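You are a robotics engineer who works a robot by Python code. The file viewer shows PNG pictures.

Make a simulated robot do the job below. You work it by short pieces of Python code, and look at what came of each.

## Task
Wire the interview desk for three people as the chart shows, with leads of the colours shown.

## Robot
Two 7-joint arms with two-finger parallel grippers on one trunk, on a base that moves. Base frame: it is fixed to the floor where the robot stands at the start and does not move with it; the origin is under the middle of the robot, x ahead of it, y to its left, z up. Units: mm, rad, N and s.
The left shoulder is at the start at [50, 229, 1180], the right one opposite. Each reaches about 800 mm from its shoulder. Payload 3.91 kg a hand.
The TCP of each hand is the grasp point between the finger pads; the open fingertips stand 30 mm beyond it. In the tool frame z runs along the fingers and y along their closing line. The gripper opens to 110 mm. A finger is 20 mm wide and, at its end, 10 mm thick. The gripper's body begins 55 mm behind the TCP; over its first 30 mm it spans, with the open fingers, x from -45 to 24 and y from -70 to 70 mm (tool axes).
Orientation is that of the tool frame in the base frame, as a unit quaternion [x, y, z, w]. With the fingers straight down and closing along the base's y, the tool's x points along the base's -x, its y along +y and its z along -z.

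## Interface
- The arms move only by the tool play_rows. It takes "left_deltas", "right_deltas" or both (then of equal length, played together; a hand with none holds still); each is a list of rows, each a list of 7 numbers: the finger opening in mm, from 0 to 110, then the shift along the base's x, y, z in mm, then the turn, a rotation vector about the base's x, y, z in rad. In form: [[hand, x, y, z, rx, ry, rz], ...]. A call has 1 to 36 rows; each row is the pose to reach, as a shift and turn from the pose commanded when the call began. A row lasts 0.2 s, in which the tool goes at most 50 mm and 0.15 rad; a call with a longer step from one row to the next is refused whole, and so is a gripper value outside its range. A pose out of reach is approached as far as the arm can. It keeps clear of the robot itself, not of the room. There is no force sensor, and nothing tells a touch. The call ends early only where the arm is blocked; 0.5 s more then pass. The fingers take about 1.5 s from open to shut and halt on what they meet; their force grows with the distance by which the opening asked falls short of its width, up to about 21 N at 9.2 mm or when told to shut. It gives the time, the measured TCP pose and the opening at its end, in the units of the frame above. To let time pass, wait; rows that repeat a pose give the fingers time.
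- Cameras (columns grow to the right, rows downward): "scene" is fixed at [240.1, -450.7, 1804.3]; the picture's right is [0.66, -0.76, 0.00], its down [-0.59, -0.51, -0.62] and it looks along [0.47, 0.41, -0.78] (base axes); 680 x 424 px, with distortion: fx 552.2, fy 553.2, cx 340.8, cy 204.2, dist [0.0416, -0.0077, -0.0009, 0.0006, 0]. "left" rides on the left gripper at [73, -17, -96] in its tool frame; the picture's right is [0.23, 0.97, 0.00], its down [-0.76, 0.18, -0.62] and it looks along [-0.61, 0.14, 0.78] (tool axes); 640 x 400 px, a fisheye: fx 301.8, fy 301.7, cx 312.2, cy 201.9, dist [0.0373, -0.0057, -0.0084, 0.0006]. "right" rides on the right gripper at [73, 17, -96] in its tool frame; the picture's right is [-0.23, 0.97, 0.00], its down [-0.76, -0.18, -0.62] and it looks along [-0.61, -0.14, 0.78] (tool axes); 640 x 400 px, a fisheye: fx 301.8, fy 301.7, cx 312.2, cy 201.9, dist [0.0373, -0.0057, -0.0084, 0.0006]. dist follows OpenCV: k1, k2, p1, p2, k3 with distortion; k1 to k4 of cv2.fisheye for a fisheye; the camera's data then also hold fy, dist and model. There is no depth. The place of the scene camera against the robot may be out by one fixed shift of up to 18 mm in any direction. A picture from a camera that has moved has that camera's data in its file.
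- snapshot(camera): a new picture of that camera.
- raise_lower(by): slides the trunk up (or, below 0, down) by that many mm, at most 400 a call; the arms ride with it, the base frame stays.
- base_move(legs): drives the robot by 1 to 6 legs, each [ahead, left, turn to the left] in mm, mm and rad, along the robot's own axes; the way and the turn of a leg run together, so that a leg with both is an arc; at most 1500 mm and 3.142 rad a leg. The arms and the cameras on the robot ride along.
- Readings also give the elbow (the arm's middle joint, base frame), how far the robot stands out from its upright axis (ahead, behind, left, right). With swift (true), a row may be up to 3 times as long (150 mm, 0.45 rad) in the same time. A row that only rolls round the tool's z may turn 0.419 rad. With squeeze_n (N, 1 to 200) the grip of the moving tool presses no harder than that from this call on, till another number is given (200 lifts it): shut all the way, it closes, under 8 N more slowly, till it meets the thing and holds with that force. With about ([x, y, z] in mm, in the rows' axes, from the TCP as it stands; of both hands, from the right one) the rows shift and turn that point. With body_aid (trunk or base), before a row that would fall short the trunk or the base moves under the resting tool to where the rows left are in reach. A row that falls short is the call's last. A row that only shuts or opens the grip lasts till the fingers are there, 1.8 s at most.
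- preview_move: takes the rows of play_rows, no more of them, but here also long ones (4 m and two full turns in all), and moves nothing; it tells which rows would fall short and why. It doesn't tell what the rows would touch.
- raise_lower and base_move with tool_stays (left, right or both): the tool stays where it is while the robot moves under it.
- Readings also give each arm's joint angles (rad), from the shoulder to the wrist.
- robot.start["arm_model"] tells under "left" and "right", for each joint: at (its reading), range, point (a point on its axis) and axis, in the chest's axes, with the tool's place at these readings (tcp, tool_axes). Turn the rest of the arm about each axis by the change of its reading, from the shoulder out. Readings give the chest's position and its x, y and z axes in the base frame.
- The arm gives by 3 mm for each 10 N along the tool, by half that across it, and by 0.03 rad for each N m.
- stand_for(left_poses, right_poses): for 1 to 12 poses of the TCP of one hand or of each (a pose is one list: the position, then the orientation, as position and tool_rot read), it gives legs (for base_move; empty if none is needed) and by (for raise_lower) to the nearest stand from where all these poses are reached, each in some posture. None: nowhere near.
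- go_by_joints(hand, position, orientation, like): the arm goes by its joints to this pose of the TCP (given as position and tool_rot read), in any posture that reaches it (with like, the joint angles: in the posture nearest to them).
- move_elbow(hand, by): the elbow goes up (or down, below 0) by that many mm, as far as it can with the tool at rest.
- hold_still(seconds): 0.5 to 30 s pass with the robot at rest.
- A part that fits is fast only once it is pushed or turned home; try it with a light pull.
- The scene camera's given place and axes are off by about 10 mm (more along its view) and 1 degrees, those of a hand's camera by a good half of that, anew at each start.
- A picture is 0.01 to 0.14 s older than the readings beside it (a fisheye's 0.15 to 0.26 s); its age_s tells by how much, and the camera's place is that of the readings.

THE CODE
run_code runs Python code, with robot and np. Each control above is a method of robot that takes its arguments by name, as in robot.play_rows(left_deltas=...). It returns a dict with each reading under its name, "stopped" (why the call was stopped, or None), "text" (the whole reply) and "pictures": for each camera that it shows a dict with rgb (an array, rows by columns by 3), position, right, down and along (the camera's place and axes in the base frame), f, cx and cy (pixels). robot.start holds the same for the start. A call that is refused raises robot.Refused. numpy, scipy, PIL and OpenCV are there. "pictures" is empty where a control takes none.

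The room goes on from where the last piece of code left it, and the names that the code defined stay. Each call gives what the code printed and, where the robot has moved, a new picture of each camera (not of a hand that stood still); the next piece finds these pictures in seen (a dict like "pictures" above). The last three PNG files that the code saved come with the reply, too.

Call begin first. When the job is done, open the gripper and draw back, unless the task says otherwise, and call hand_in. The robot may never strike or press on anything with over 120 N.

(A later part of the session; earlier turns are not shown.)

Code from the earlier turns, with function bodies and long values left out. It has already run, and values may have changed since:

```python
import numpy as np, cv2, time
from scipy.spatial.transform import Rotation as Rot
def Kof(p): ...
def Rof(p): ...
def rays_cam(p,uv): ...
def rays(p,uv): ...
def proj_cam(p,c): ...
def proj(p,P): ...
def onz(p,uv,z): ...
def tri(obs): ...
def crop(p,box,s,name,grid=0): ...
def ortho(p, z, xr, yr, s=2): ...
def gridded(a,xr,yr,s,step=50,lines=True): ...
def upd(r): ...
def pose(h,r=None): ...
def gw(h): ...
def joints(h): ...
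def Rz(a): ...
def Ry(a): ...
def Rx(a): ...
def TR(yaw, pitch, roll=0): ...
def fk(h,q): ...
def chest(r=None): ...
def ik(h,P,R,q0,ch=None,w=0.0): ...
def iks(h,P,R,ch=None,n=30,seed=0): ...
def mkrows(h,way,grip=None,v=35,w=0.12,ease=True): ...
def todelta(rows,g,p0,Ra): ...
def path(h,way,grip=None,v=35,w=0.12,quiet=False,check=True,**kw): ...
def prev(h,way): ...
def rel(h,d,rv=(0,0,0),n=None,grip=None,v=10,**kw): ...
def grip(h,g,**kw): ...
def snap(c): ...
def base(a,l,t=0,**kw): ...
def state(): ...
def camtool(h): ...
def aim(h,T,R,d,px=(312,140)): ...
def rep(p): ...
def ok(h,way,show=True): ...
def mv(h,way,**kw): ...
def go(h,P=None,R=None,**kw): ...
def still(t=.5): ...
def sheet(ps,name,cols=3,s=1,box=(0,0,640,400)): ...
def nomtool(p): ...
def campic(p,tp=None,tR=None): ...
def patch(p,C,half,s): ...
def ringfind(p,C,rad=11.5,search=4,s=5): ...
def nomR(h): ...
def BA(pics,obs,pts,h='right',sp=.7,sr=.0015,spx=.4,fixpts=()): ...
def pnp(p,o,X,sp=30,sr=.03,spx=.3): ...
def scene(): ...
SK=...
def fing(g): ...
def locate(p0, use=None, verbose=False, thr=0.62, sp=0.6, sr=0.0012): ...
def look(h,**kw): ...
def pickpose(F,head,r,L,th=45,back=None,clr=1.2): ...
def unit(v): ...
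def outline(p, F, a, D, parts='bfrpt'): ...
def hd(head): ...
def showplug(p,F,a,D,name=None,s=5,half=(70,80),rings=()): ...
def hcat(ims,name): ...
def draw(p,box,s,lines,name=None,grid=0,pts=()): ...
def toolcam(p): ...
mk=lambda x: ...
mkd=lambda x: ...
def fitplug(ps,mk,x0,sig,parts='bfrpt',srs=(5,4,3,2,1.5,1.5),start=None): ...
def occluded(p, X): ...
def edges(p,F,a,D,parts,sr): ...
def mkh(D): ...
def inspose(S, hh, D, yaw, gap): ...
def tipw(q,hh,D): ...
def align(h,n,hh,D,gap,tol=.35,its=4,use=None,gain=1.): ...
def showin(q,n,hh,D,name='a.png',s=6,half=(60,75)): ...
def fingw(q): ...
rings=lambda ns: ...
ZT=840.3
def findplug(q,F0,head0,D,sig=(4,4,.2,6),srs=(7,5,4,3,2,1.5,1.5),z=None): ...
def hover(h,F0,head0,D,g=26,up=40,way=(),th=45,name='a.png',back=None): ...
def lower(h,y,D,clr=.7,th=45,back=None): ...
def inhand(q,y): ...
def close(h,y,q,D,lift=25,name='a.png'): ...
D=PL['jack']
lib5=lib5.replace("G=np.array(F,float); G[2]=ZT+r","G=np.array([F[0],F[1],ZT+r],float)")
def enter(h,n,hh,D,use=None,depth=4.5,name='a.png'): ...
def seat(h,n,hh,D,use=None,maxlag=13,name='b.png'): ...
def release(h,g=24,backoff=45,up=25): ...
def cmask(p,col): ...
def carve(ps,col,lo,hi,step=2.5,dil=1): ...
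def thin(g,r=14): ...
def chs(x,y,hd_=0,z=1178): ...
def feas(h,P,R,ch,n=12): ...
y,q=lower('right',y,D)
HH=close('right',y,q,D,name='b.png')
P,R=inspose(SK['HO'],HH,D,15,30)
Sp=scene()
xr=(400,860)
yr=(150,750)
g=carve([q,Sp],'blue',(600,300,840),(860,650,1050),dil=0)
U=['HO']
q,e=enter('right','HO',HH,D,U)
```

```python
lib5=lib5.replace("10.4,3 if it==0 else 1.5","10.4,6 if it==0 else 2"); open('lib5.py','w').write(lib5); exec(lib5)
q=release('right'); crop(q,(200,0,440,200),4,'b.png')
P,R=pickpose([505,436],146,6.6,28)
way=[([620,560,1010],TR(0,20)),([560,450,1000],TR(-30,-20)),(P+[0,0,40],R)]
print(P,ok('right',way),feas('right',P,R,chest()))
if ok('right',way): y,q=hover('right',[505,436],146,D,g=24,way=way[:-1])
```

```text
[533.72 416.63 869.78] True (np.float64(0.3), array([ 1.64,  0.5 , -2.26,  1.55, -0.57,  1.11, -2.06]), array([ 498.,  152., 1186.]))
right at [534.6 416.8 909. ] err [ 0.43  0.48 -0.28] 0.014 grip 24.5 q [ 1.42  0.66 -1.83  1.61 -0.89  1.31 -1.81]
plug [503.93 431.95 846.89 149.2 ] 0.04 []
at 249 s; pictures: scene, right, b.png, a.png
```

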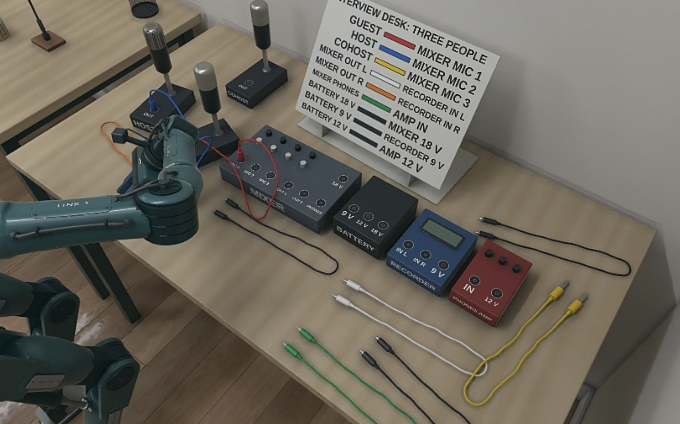

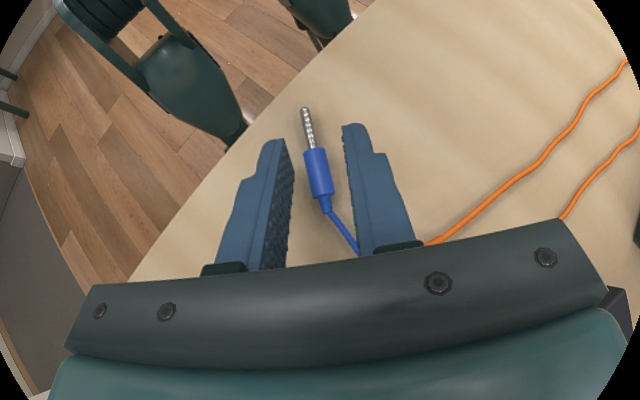

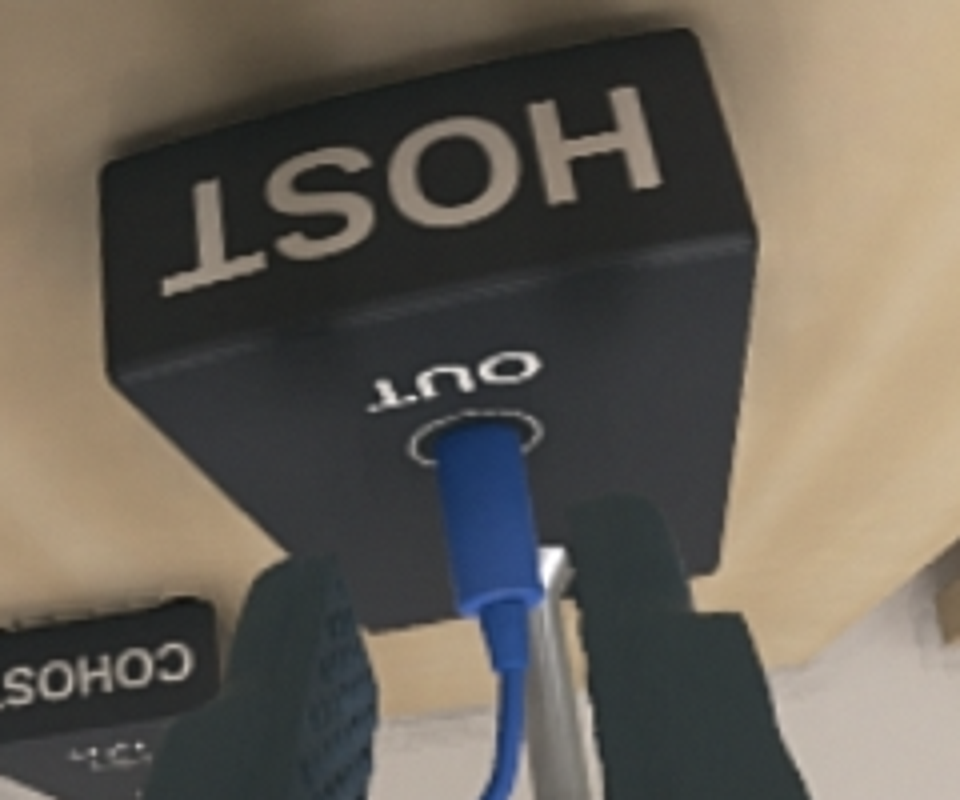

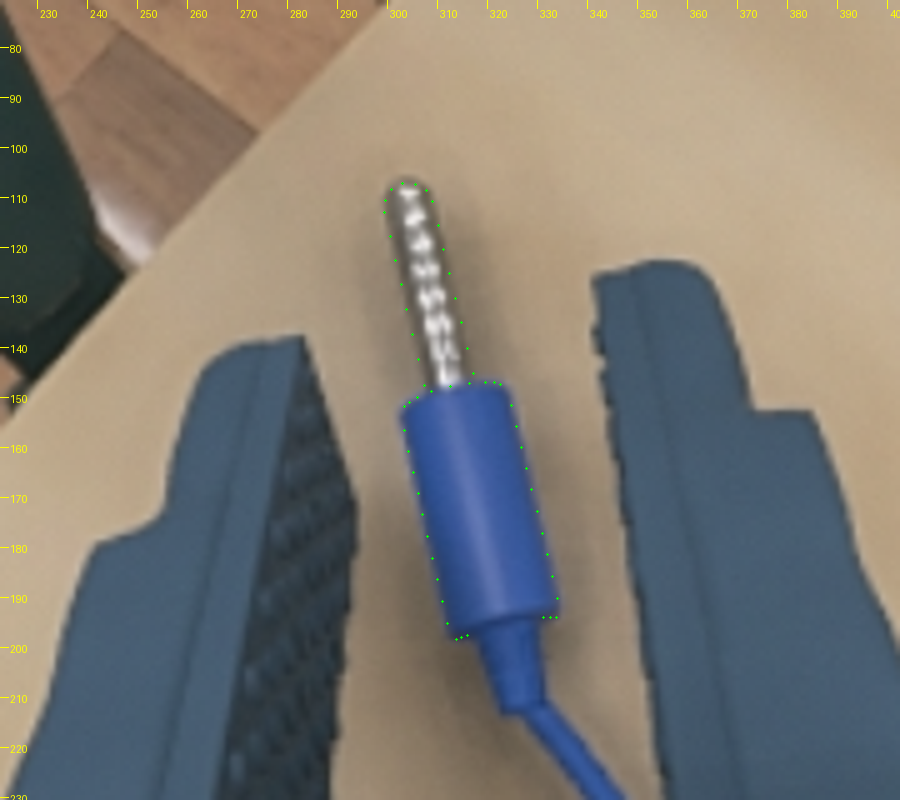

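```python
y,q=lower('right',y,D)
HH=close('right',y,q,D,lift=12,name='b.png')
P,R=inspose(SK['M2'],HH,D,5,18); print(P)
mv('right',[([545,345,895],None),([570,300,975],TR(-15,0)),([660,275,985],TR(5,45))],v=22,w=.09)
q=look('right',verbose=True); Sp=scene()
hcat([crop(q,(100,0,560,280),2,None,20),crop(Sp,(120,60,320,240),4,None,20)],'a.png')
```

```text
lower [502.82 431.08 846.91 149.24] 0.06 d [ 0.39 -1.42 -9.33] [ 0.18 -0.3  -0.19]
lower [503.33 431.6  846.9  149.14] 0.07 d [0.46 0.21 0.71] [-0.19  0.05 -0.31]
lower [503.35 431.26 846.9  148.96] 0.1 d [-1.05  0.34 -0.04] [-0.12  0.07 -0.41]
grip 12.7 12.7 h0 [-4.36  0.   27.36 45.    0.  ] hh [-4.5   0.06 27.26 44.99 -0.5 ] 0.26
[748.15 276.87 973.75]
right at [659.5 275.  984. ] err [-0.5  0.  -1. ] 0.0015 grip 12.7 q [ 1.71  1.12 -1.96  2.19 -2.47  0.98 -1.82]
locate ['M2', 'M3'] corr [ 0.37 -1.08  0.43] [-0.13 -0.27 -0.23] res 0.056999999999999995
at 263 s; pictures: scene, right, b.png, a.png
```

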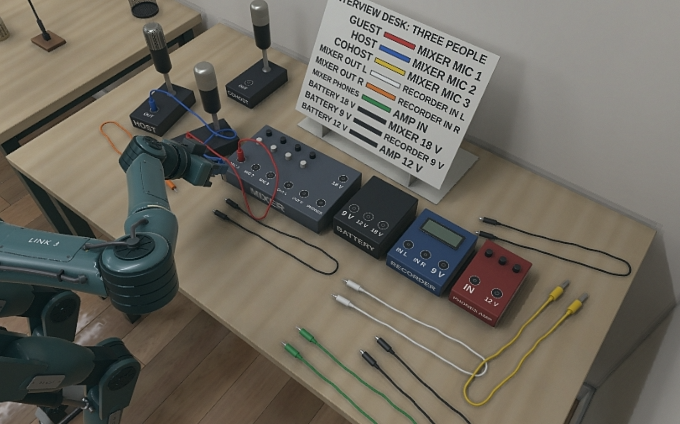

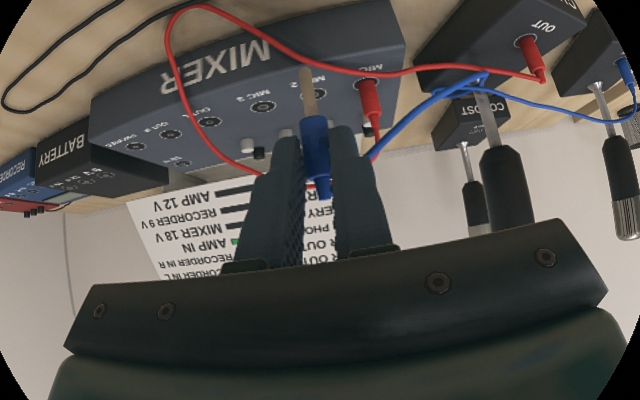

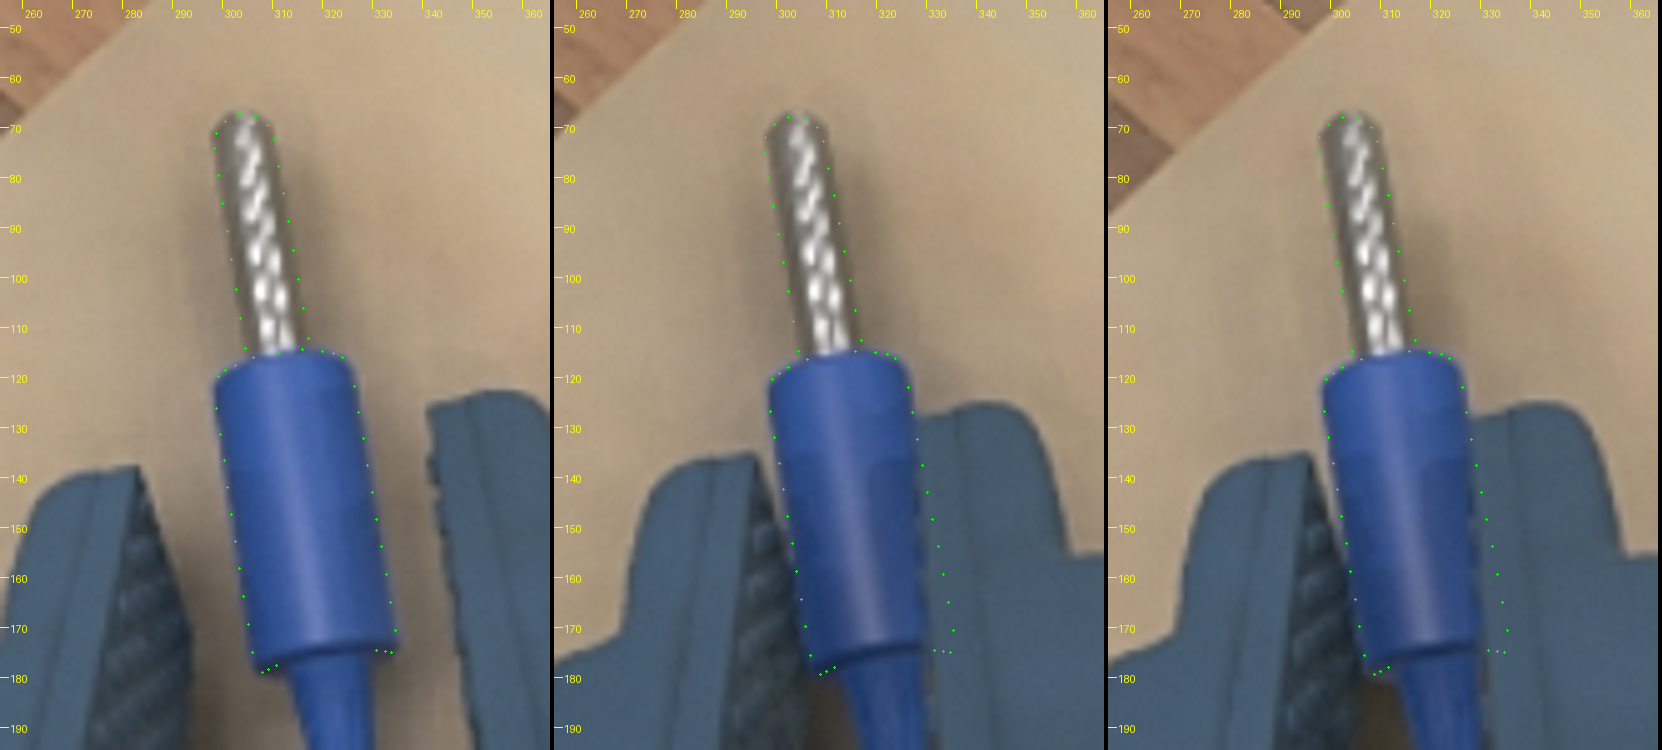

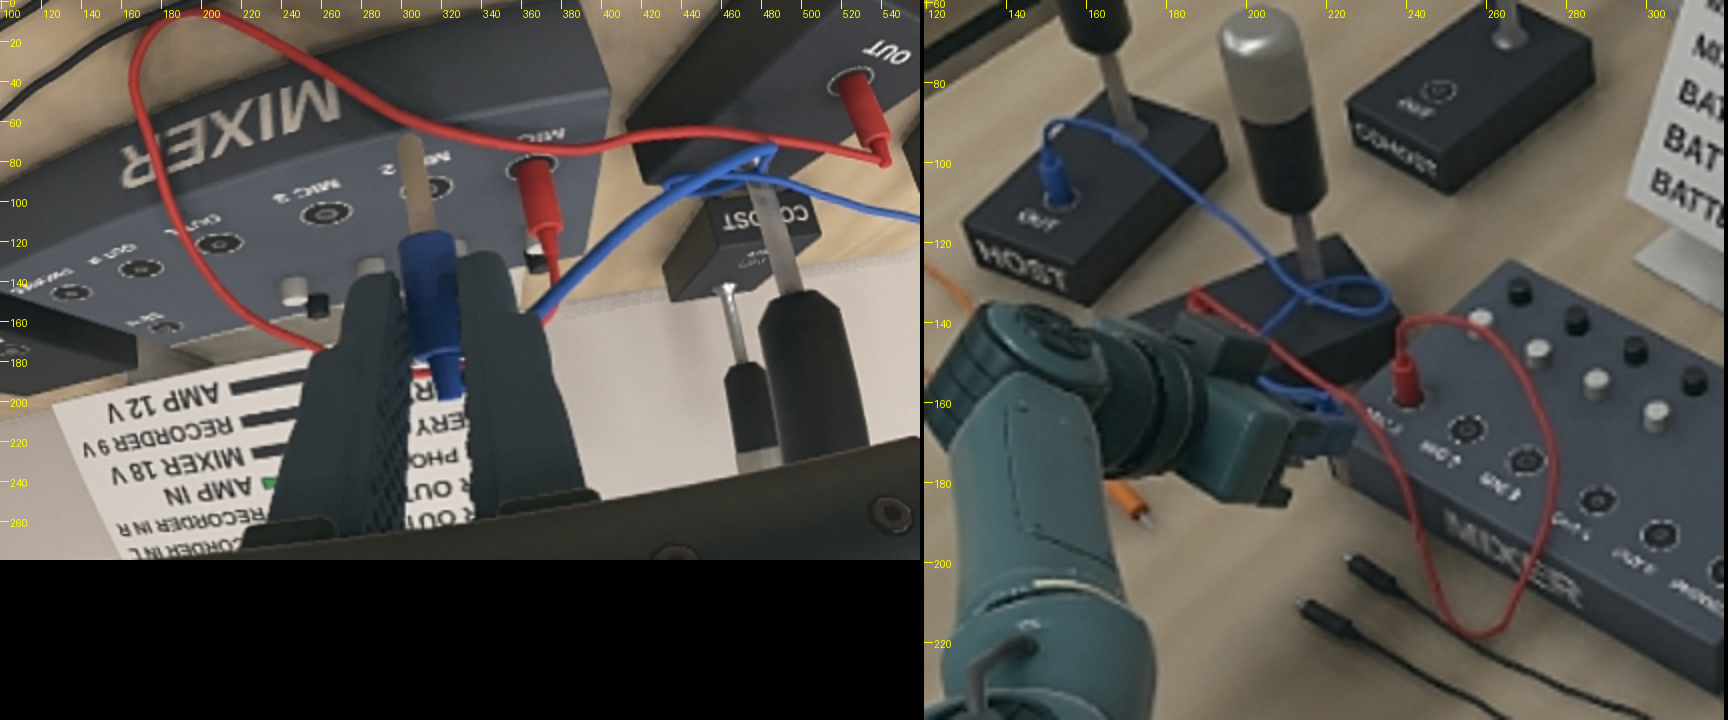

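```python
go('right',P,R,v=15)
U=['M2','M3','OL','OR','PH']
q,e=enter('right','M2',HH,D,U)
if e[2]<-2.5 and np.linalg.norm(e[:2])<1.3: seat('right','M2',HH,D,U)
```

```text
right at [749.9 277.4 975.1] err [1.75 0.53 1.35] 0.0057 grip 12.7 q [ 1.66  0.93 -1.93  1.83 -2.36  0.83 -1.93]
align M2 err [ -1.66   0.02 -10.5 ] tilt [ 0.25 -0.23] ['M2', 'M3', 'OL', 'OR', 'PH']
align M2 err [ 0.4  -0.46 -0.44] tilt [-0.02  0.16] ['M2', 'M3', 'OL', 'OR', 'PH']
align M2 err [ 0.41 -0.33 -7.1 ] tilt [-0.02  0.15] ['M2', 'M3', 'OL', 'OR', 'PH']
align M2 err [ 0.65 -0.31  0.16] tilt [0.   0.17] ['M2', 'M3', 'OL', 'OR', 'PH']
align M2 err [-0.31  0.41  0.12] tilt [0.06 0.14] ['M2', 'M3', 'OL', 'OR', 'PH']
align M2 err [-0.25  0.53  0.16] tilt [0.06 0.14] ['M2', 'M3', 'OL', 'OR', 'PH']
entered [ 0.44 -0.57 -4.72] [-0.08  0.06] ['M2', 'M3', 'OL', 'OR', 'PH']
seat cmd -10.5 [  0.23  -0.6  -10.2 ] [ 0.12 -0.18] ['M2', 'M3', 'OL', 'OR']
seat cmd -16.5 [  0.38  -0.52 -15.11] [0.27 0.11] ['M2', 'M3', 'OL', 'PH']
seat cmd -22.5 [  0.23  -0.41 -18.07] [0.53 0.04] ['M2', 'M3', 'OL']
seat cmd -28.5 [  1.18   0.22 -22.07] [0.8  0.02] ['M2', 'M3', 'OL']
seat cmd -34.5 [  0.4    0.53 -27.95] [0.76 0.04] ['M3', 'OL']
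seat cmd -37.4 [  0.46   0.5  -29.29] [ 0.87 -0.02] ['M3', 'OL']
seat cmd -39.4 [  0.68   0.54 -29.34] [ 1.19 -0.01] ['M3', 'OL']
done True after light pull [ -0.46   0.55 -29.32] ['M3', 'OL']
at 284 s; pictures: scene, right, a.png, b.png
```

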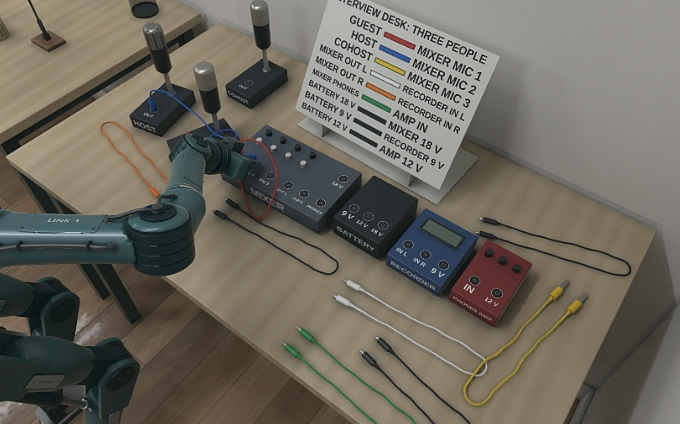

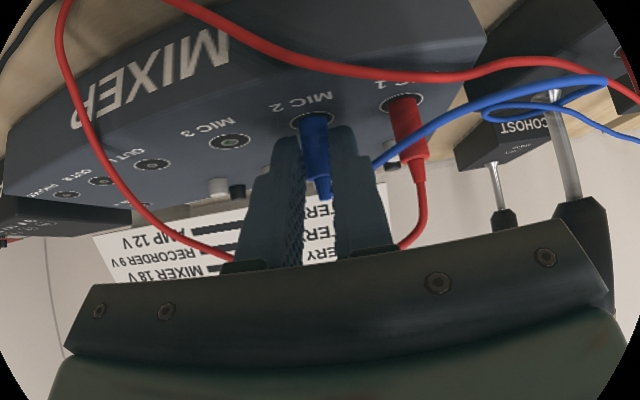

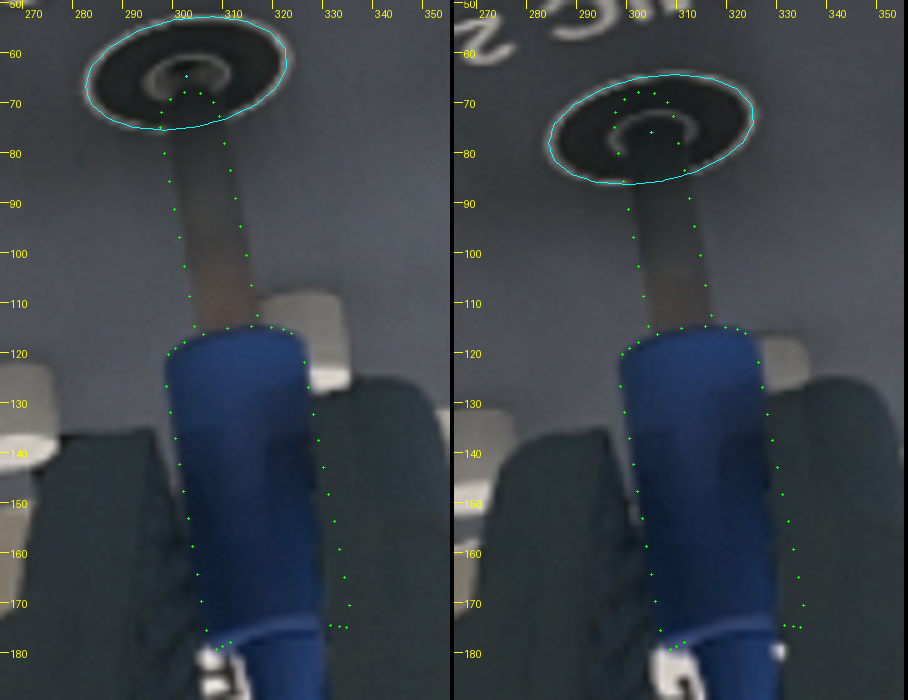

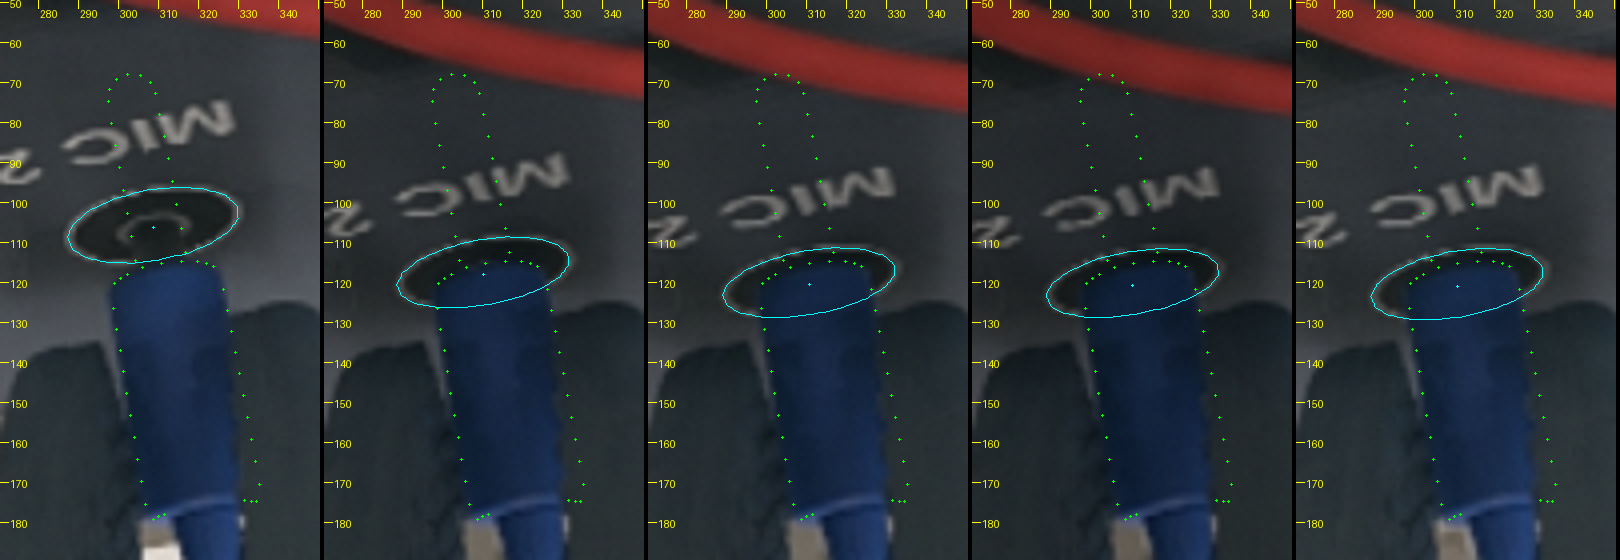

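```python
q=release('right'); crop(q,(160,0,520,220),4,'b.png')
mv('right',[([640,270,1020],TR(0,30)),([560,290,1120],TR(-60,-10))])
Sp=scene(); crop(Sp,(120,60,340,250),5,'a.png')
base(60,-480); still(1); state()
P,R=pickpose([962,-423],-5,6.6,28); print(P,feas('right',P,R,chest()))
```

```text
right at [ 560.2  290.7 1120.3] err [0.2 0.7 0.3] 0.004 grip 24.1 q [ 2.04  1.01 -1.73  1.93 -1.09  1.64 -1.15]
base None [227.9, 41.2, 0.003] [460.0, 295.0, 593.0, 547.0]
left [ 560.1  373.7 1200.9] z [ 0.26  0.   -0.97] g 14.3 q [ 2.7   1.35 -2.03  2.15 -1.2   1.81 -2.33] elb [324.3, 569.5, 1253.4]
right [ 621.4 -184.7 1120.8] z [-0.09  0.15 -0.98] g 24.1 q [ 2.04  1.01 -1.73  1.93 -1.09  1.64 -1.15] elb [443.7, -439.4, 1261.2]
base [227.9, 41.4, 0.003] chest [230.0, 40.8, 1180.9] [459.0, 295.0, 593.0, 546.0] [-401.0, 102.0]
[ 927.49 -419.98  869.78] None
at 297 s; pictures: scene, right, left, b.png, a.png
```

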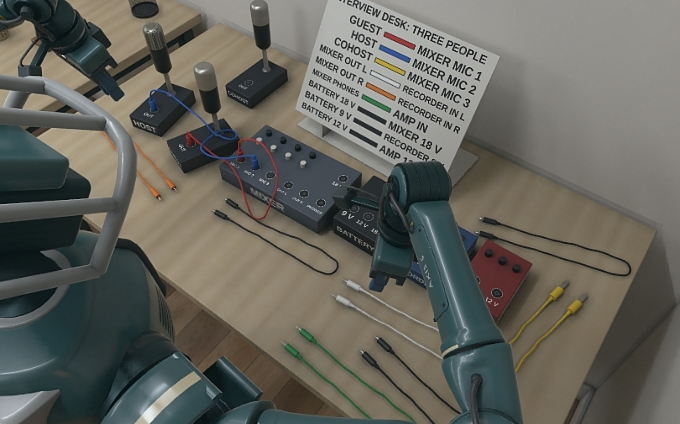

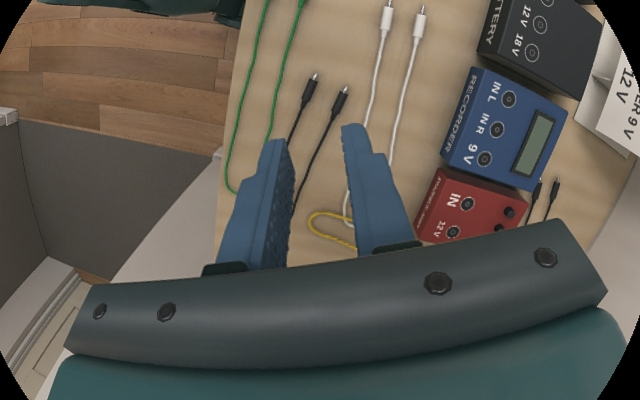

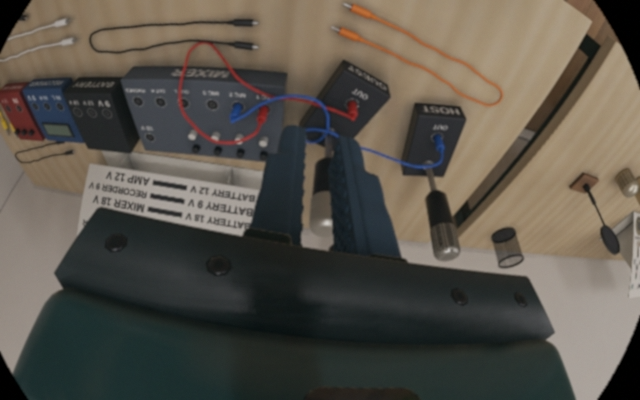

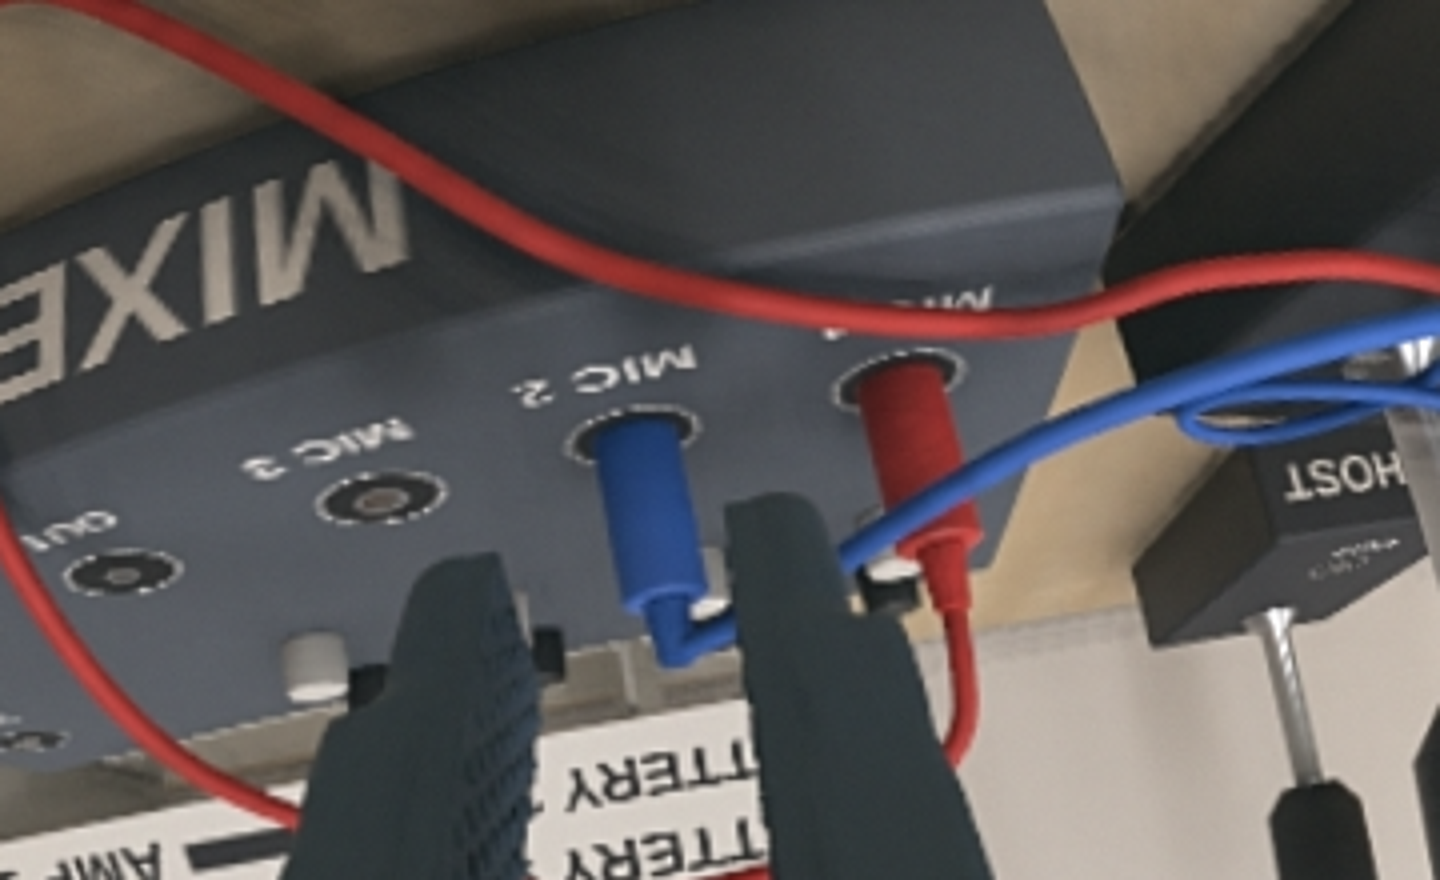

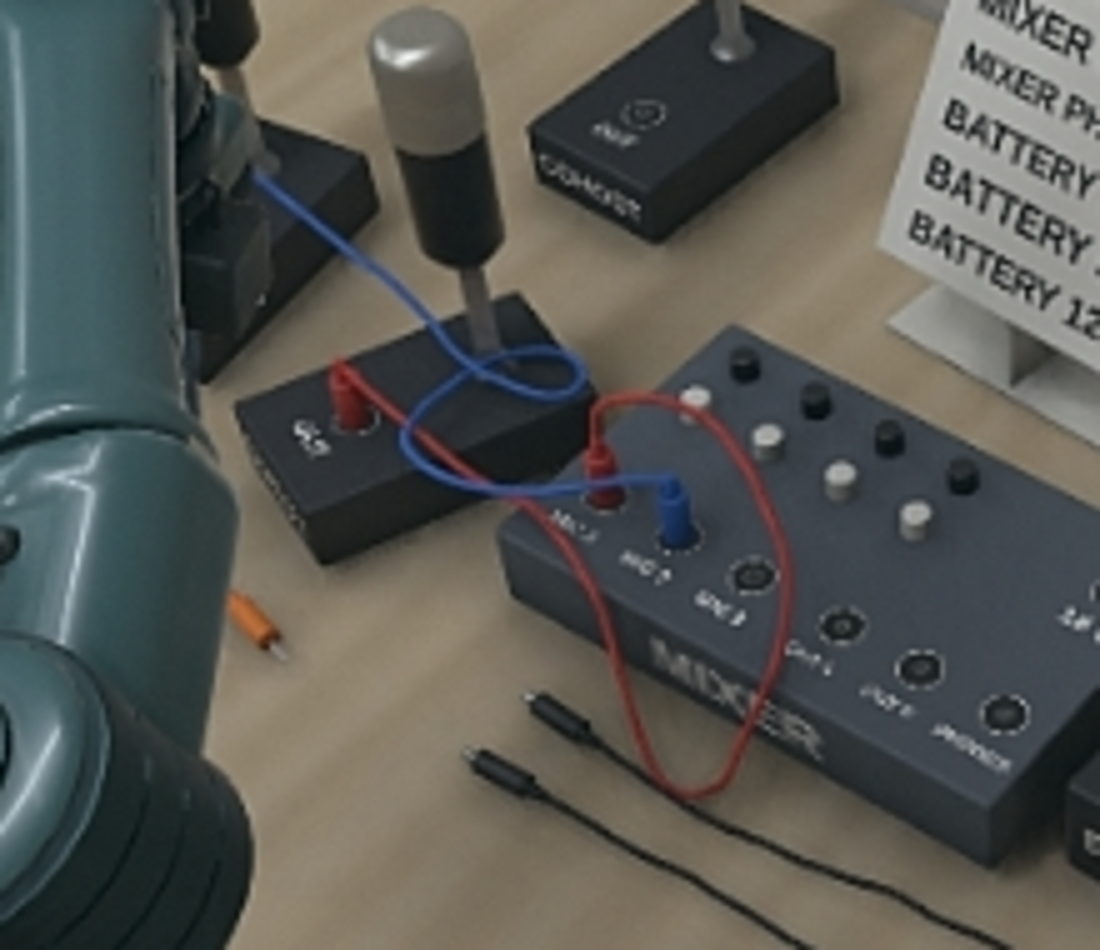

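```python
for s in iks('right',P,R,chest(),20)[:6]: print(round(s[0],2),s[1],s[2].round())
way=[([720,-300,1060],TR(-120,-20)),([850,-400,1000],TR(-180,-40)),(P+[0,0,40],R),(P,R)]
print(ok('right',way))
print(robot.stand_for(right_poses=[list(map(float,P))+list(map(float,Rot.from_matrix(R).as_quat()))])['text'])
```

```text
0.61 [ 1.38  0.72 -1.96  0.71 -1.35  0.35  0.12] [ 521. -377. 1127.]
0.5 [ 1.03  0.1   0.97  0.71 -0.23 -0.9   2.38] [ 549. -236. 1032.]
0.45 [ 1.14  0.05  1.29  0.71 -0.46 -0.85  2.22] [ 563. -222. 1056.]
0.45 [ 1.31  0.04  1.77  0.71 -0.8  -0.75  2.02] [ 578. -221. 1098.]
0.15 [ 1.52  0.64 -2.42  0.71 -0.75  0.22 -0.13] [ 537. -362. 1153.]
0.09 [ 0.86  0.36  0.15  0.71 -2.77  0.87 -0.36] [ 513. -300. 1008.]
True
legs: [[75.0, -75.0, 0.0]]
by: 0.0
at 297 s; pictures: scene
```

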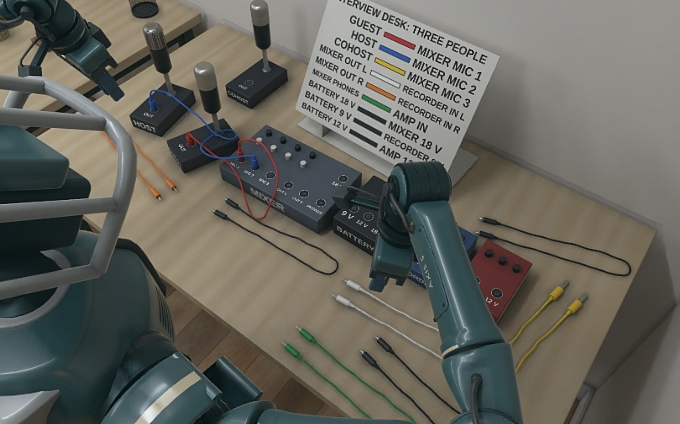

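```python
go('right',*way[0]); state()
y,q=hover('right',[962,-423],-5,D,g=24,way=way[1:2]); state()
```

```text
right at [ 719.4 -300.1 1059.8] err [-0.6 -0.1 -0.2] 0.0045 grip 24.1 q [ 1.92  1.2  -1.83  1.65 -1.24  1.33 -0.62]
left [ 560.   373.6 1200.9] z [ 0.26  0.   -0.97] g 14.3 q [ 2.7   1.35 -2.03  2.15 -1.2   1.81 -2.33] elb [324.3, 569.5, 1253.4]
right [ 719.4 -300.1 1059.8] z [ 0.17  0.3  -0.94] g 24.1 q [ 1.92  1.2  -1.83  1.65 -1.24  1.33 -0.62] elb [408.6, -470.1, 1219.6]
base [227.9, 41.4, 0.003] chest [229.9, 40.7, 1181.4] [541.0, 295.0, 593.0, 573.0] [-401.0, 102.0]
right at [ 927.2 -420.   908.5] err [ 0.25 -0.07 -0.78] 0.0099 grip 24.1 q [ 1.45  0.79 -1.87  0.83 -1.52  0.45  0.22]
plug [ 962.7  -425.37  846.99   -7.58] 0.35 []
left [ 560.1  373.7 1200.9] z [ 0.26  0.   -0.97] g 14.3 q [ 2.71  1.34 -2.02  2.15 -1.19  1.81 -2.34] elb [323.0, 570.2, 1254.2]
right [ 927.3 -419.9  908.5] z [ 0.7  -0.06 -0.71] g 24.1 q [ 1.45  0.79 -1.88  0.83 -1.52  0.45  0.22] elb [513.0, -394.3, 1144.8]
base [227.9, 41.4, 0.003] chest [231.0, 41.8, 1178.4] [724.0, 295.0, 593.0, 518.0] [-401.0, 102.0]
at 305 s; pictures: scene, right, a.png
```

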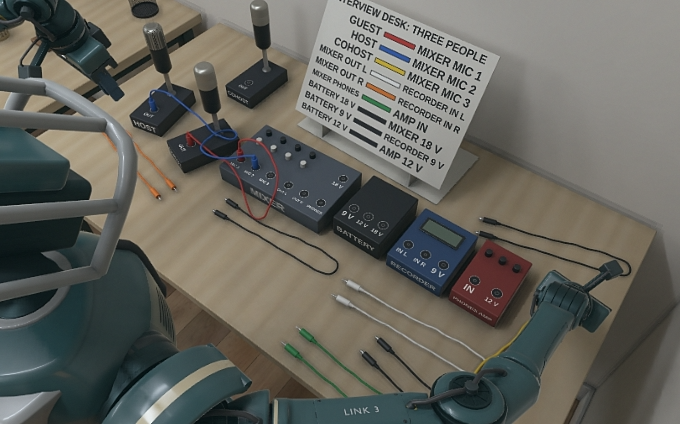

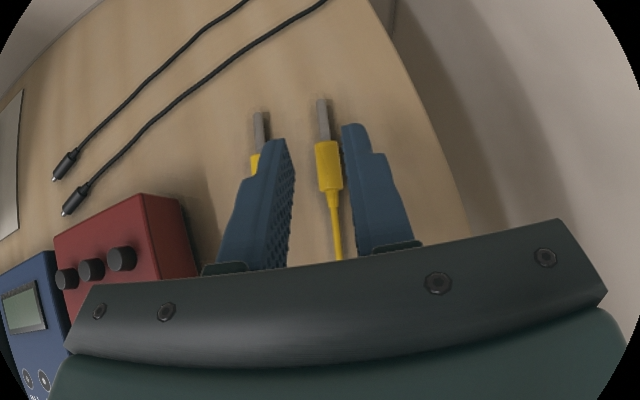

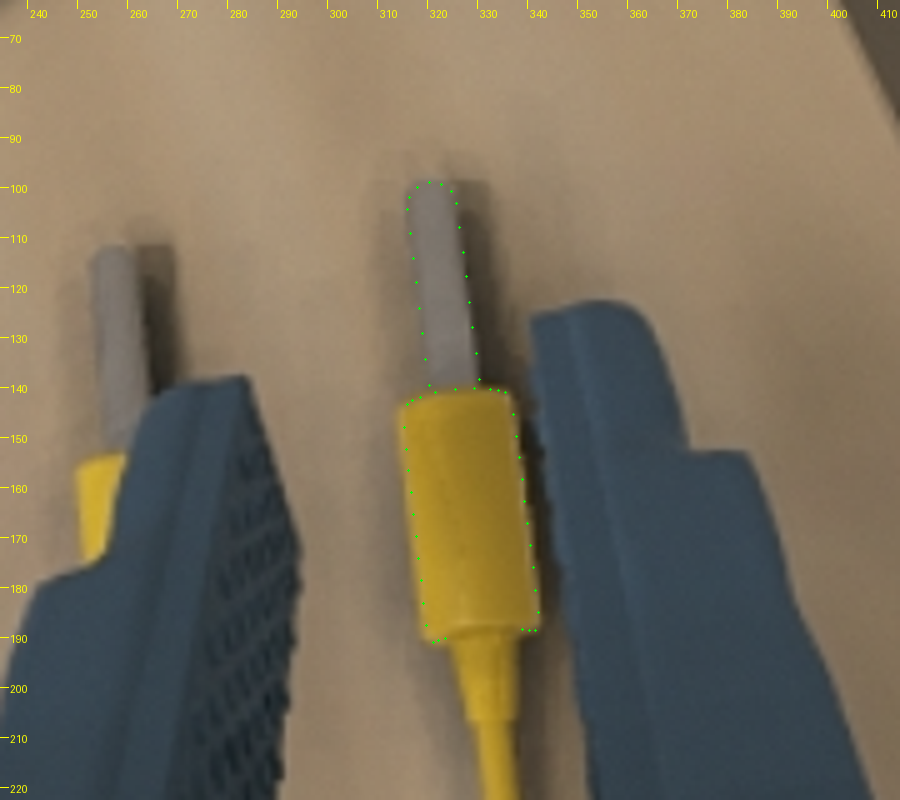

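```python
y,q=lower('right',y,D)
HH=close('right',y,q,D,name='b.png')
go('right',[860,-400,1080],TR(-180,-55),v=22); state()
go('right',[790,-380,1280],TR(-180,-75),v=22); state()
```

```text
lower [ 963.31 -425.55  846.94   -8.08] 0.57 d [ -0.08   1.28 -10.32] [ 0.26 -0.06 -0.54]
lower [ 962.75 -425.52  846.94   -7.66] 0.47 d [-0.17 -0.56  1.14] [-0.04  0.31  0.85]
lower [ 962.7  -424.92  846.94   -7.39] 0.56 d [-0.44  0.69  1.03] [-0.02  0.36  1.09]
grip 12.6 12.6 h0 [-4.87  0.   25.4  44.64  0.  ] hh [-4.88 -0.06 25.31 44.68 -0.33] 0.3
right at [ 859.9 -399.8 1078.3] err [-0.1  0.2 -1.7] 0.0064 grip 12.6 q [ 1.8   1.19 -1.87  1.5  -1.92  0.6   0.54]
left [ 560.1  373.7 1200.8] z [ 0.26  0.   -0.97] g 14.3 q [ 2.7   1.36 -2.03  2.17 -1.21  1.8  -2.33] elb [322.1, 567.9, 1256.1]
right [ 859.9 -399.8 1078.3] z [ 0.82 -0.   -0.58] g 12.6 q [ 1.8   1.19 -1.87  1.5  -1.92  0.6   0.54] elb [412.7, -471.3, 1210.1]
base [227.9, 41.4, 0.003] chest [232.0, 41.2, 1187.0] [657.0, 295.0, 594.0, 570.0] [-401.0, 102.0]
right at [ 790.  -380.4 1281.1] err [ 0.  -0.4  1.1] 0.0093 grip 12.6 q [ 2.    1.41 -1.59  1.83 -2.05  0.76  0.63]
left [ 560.1  373.6 1200.8] z [ 0.26  0.   -0.97] g 14.3 q [ 2.69  1.37 -2.04  2.18 -1.22  1.79 -2.33] elb [322.1, 567.8, 1258.3]
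right [ 790.  -380.4 1281.1] z [ 0.97  0.01 -0.26] g 12.6 q [ 2.    1.41 -1.59  1.83 -2.05  0.76  0.63] elb [348.5, -490.6, 1220.5]
base [227.9, 41.4, 0.003] chest [230.1, 41.0, 1191.4] [589.0, 295.0, 595.0, 590.0] [-407.0, 96.0]
at 318 s; pictures: scene, right, b.png
```

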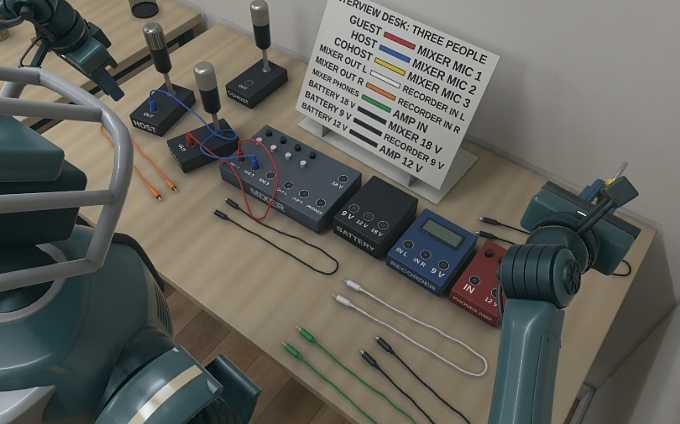

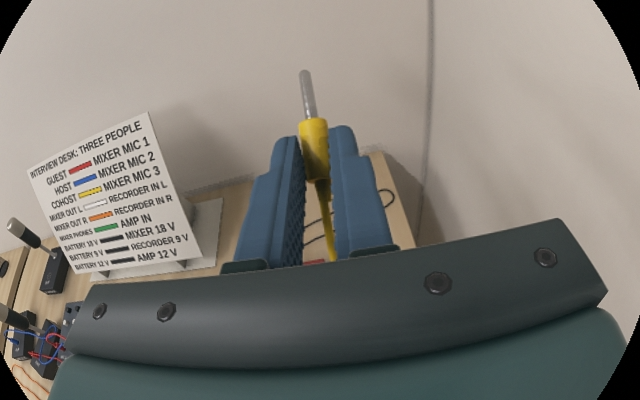

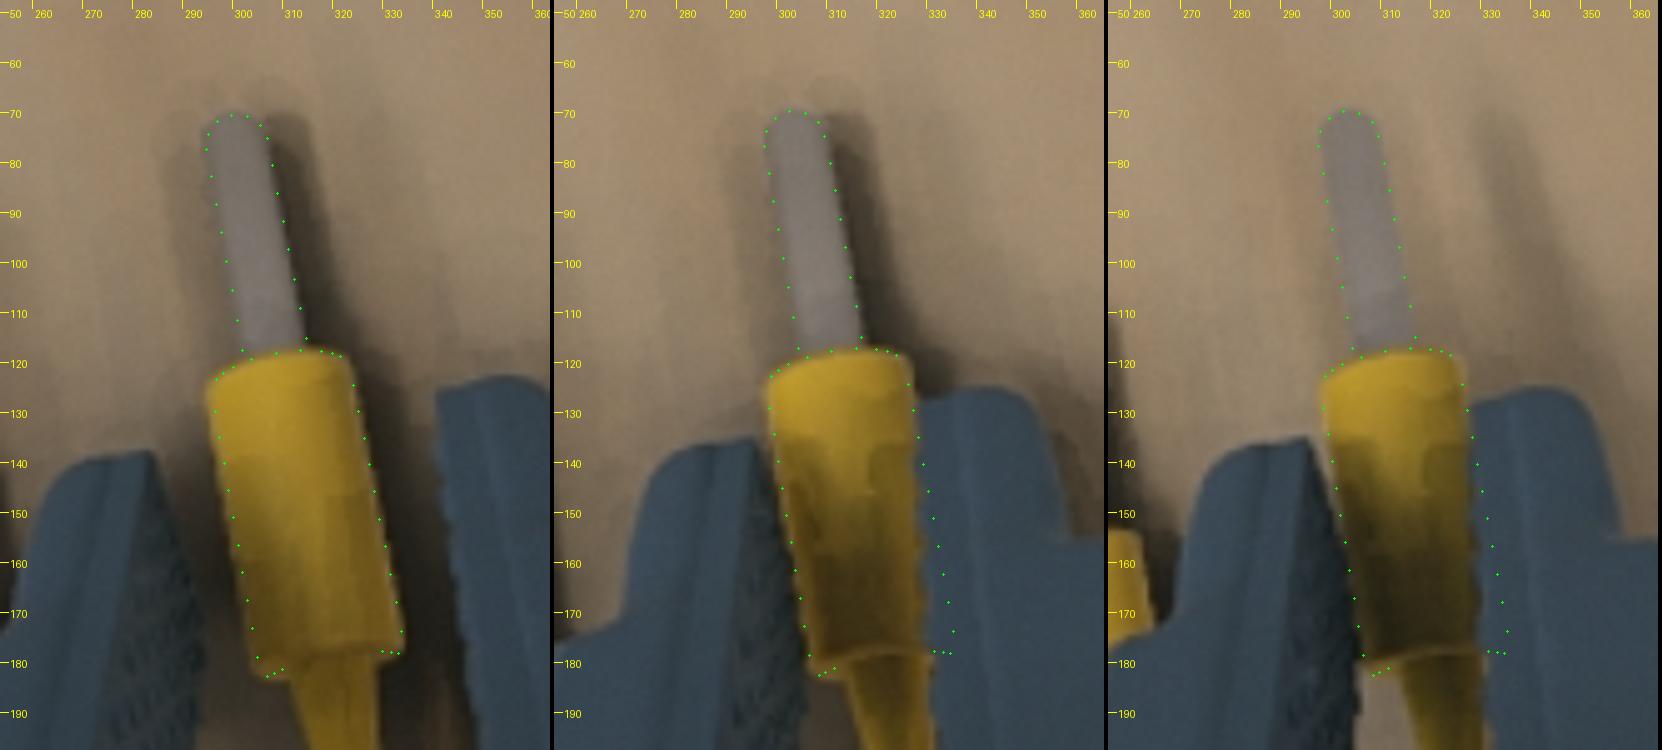

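```python
HH[0]-=.4; HH[2]+=.45
grip('left',100)
mv('left',[([580,330,1160],TR(50,-20)),([590,240,1150],TR(105,-85))])
ql=look('left'); crop(ql,(60,0,560,280),3,'a.png',20)
```

```text
left at [ 589.4  240.8 1148.7] err [-0.6  0.8 -1.3] 0.0033 grip 99.8 q [ 2.08  1.62 -2.17  2.23 -0.15  0.69 -1.55]
at 327 s; pictures: scene, left, a.png
```

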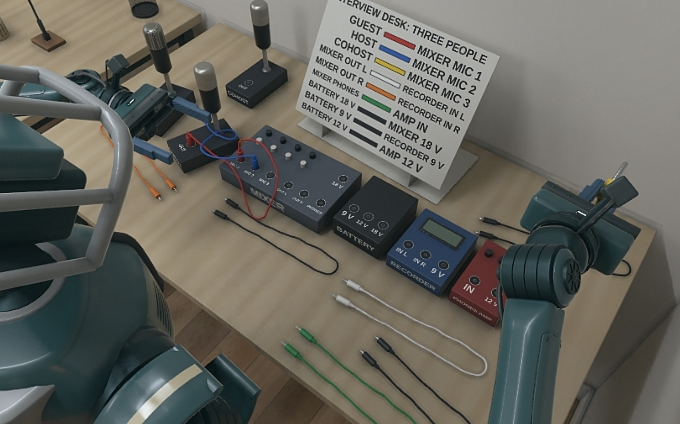

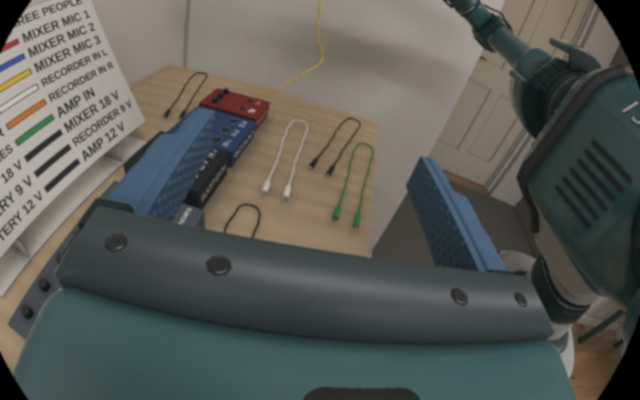

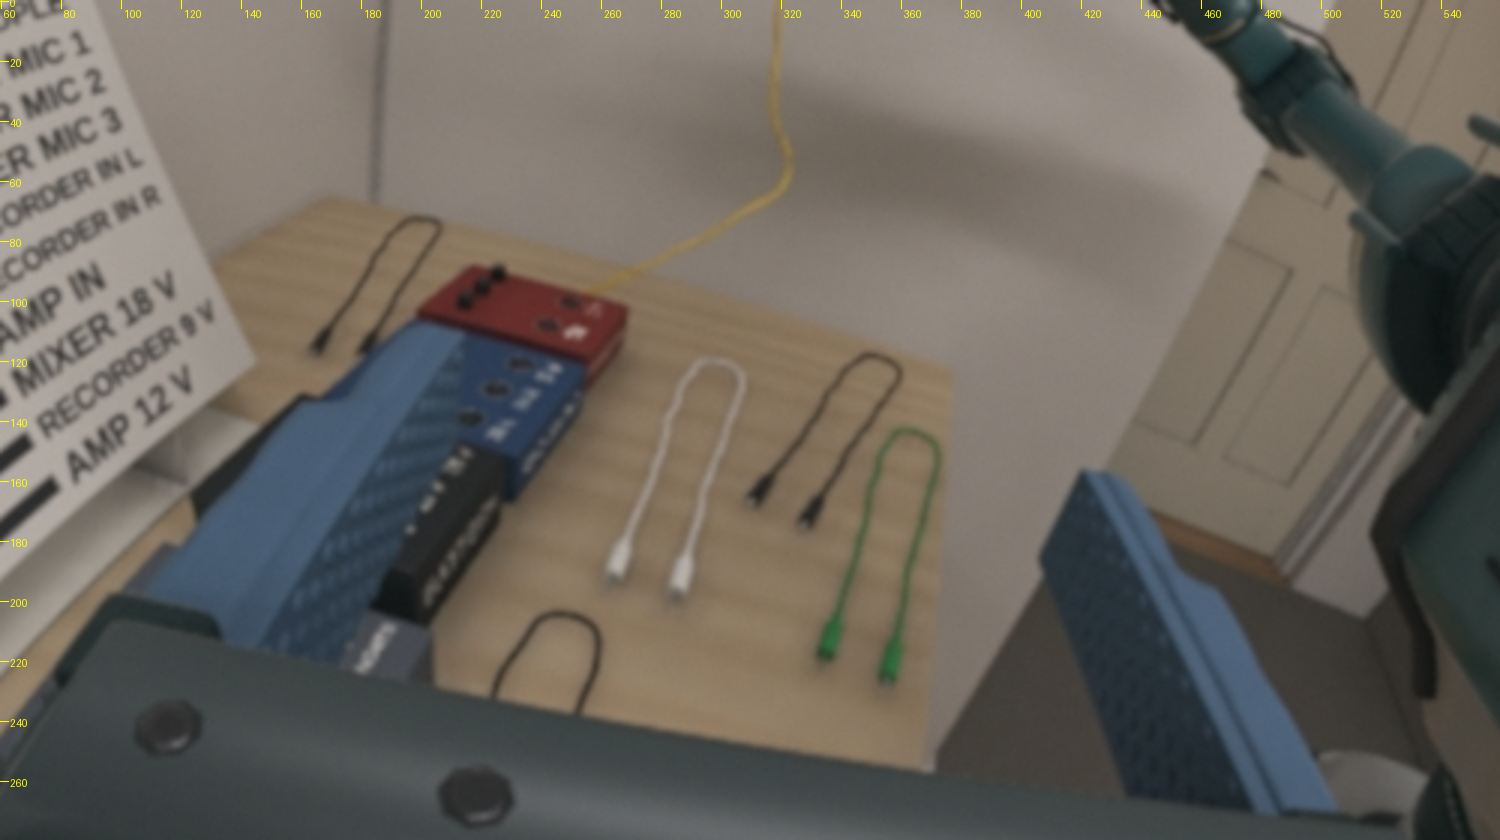

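```python
go('right',[800,-380,1450],TR(-180,-90),v=15); state(); ql1=look('left')
go('right',[760,-370,1590],TR(-180,-100),v=15); state(); still(2); ql=look('left')
hcat([crop(ql1,(160,0,420,200),3,None,20),crop(ql,(160,0,420,200),3,None,20)],'a.png')
```

```text
right at [ 800.8 -381.6 1449.2] err [ 0.8 -1.6 -0.8] 0.008 grip 12.6 q [ 2.16  1.2  -1.47  1.57 -2.02  0.78  0.54]
left [ 589.4  240.7 1148.8] z [ 0.26 -0.96 -0.09] g 99.8 q [ 2.08  1.62 -2.16  2.23 -0.15  0.69 -1.54] elb [284.4, 578.7, 1184.9]
right [ 800.8 -381.6 1449.2] z [ 1.   -0.01 -0.01] g 12.6 q [ 2.16  1.2  -1.47  1.57 -2.02  0.78  0.54] elb [391.5, -471.2, 1264.4]
base [227.9, 41.4, 0.003] chest [231.1, 41.2, 1191.5] [598.0, 295.0, 602.0, 569.0] [-412.0, 91.0]
right at [ 758.4 -369.2 1590.3] err [-1.6  0.8  0.3] 0.006 grip 12.6 q [ 2.33  1.03 -1.36  1.35 -1.98  0.84  0.42]
left [ 589.4  240.7 1148.8] z [ 0.26 -0.96 -0.09] g 99.8 q [ 2.08  1.62 -2.16  2.23 -0.15  0.69 -1.54] elb [284.4, 578.7, 1184.9]
right [ 758.4 -369.2 1590.3] z [0.98 0.   0.18] g 12.6 q [ 2.33  1.03 -1.36  1.35 -1.98  0.84  0.42] elb [406.6, -443.7, 1315.4]
base [227.9, 41.4, 0.003] chest [231.1, 41.2, 1191.2] [558.0, 295.0, 602.0, 547.0] [-412.0, 91.0]
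at 336 s; pictures: scene, right, a.png
```

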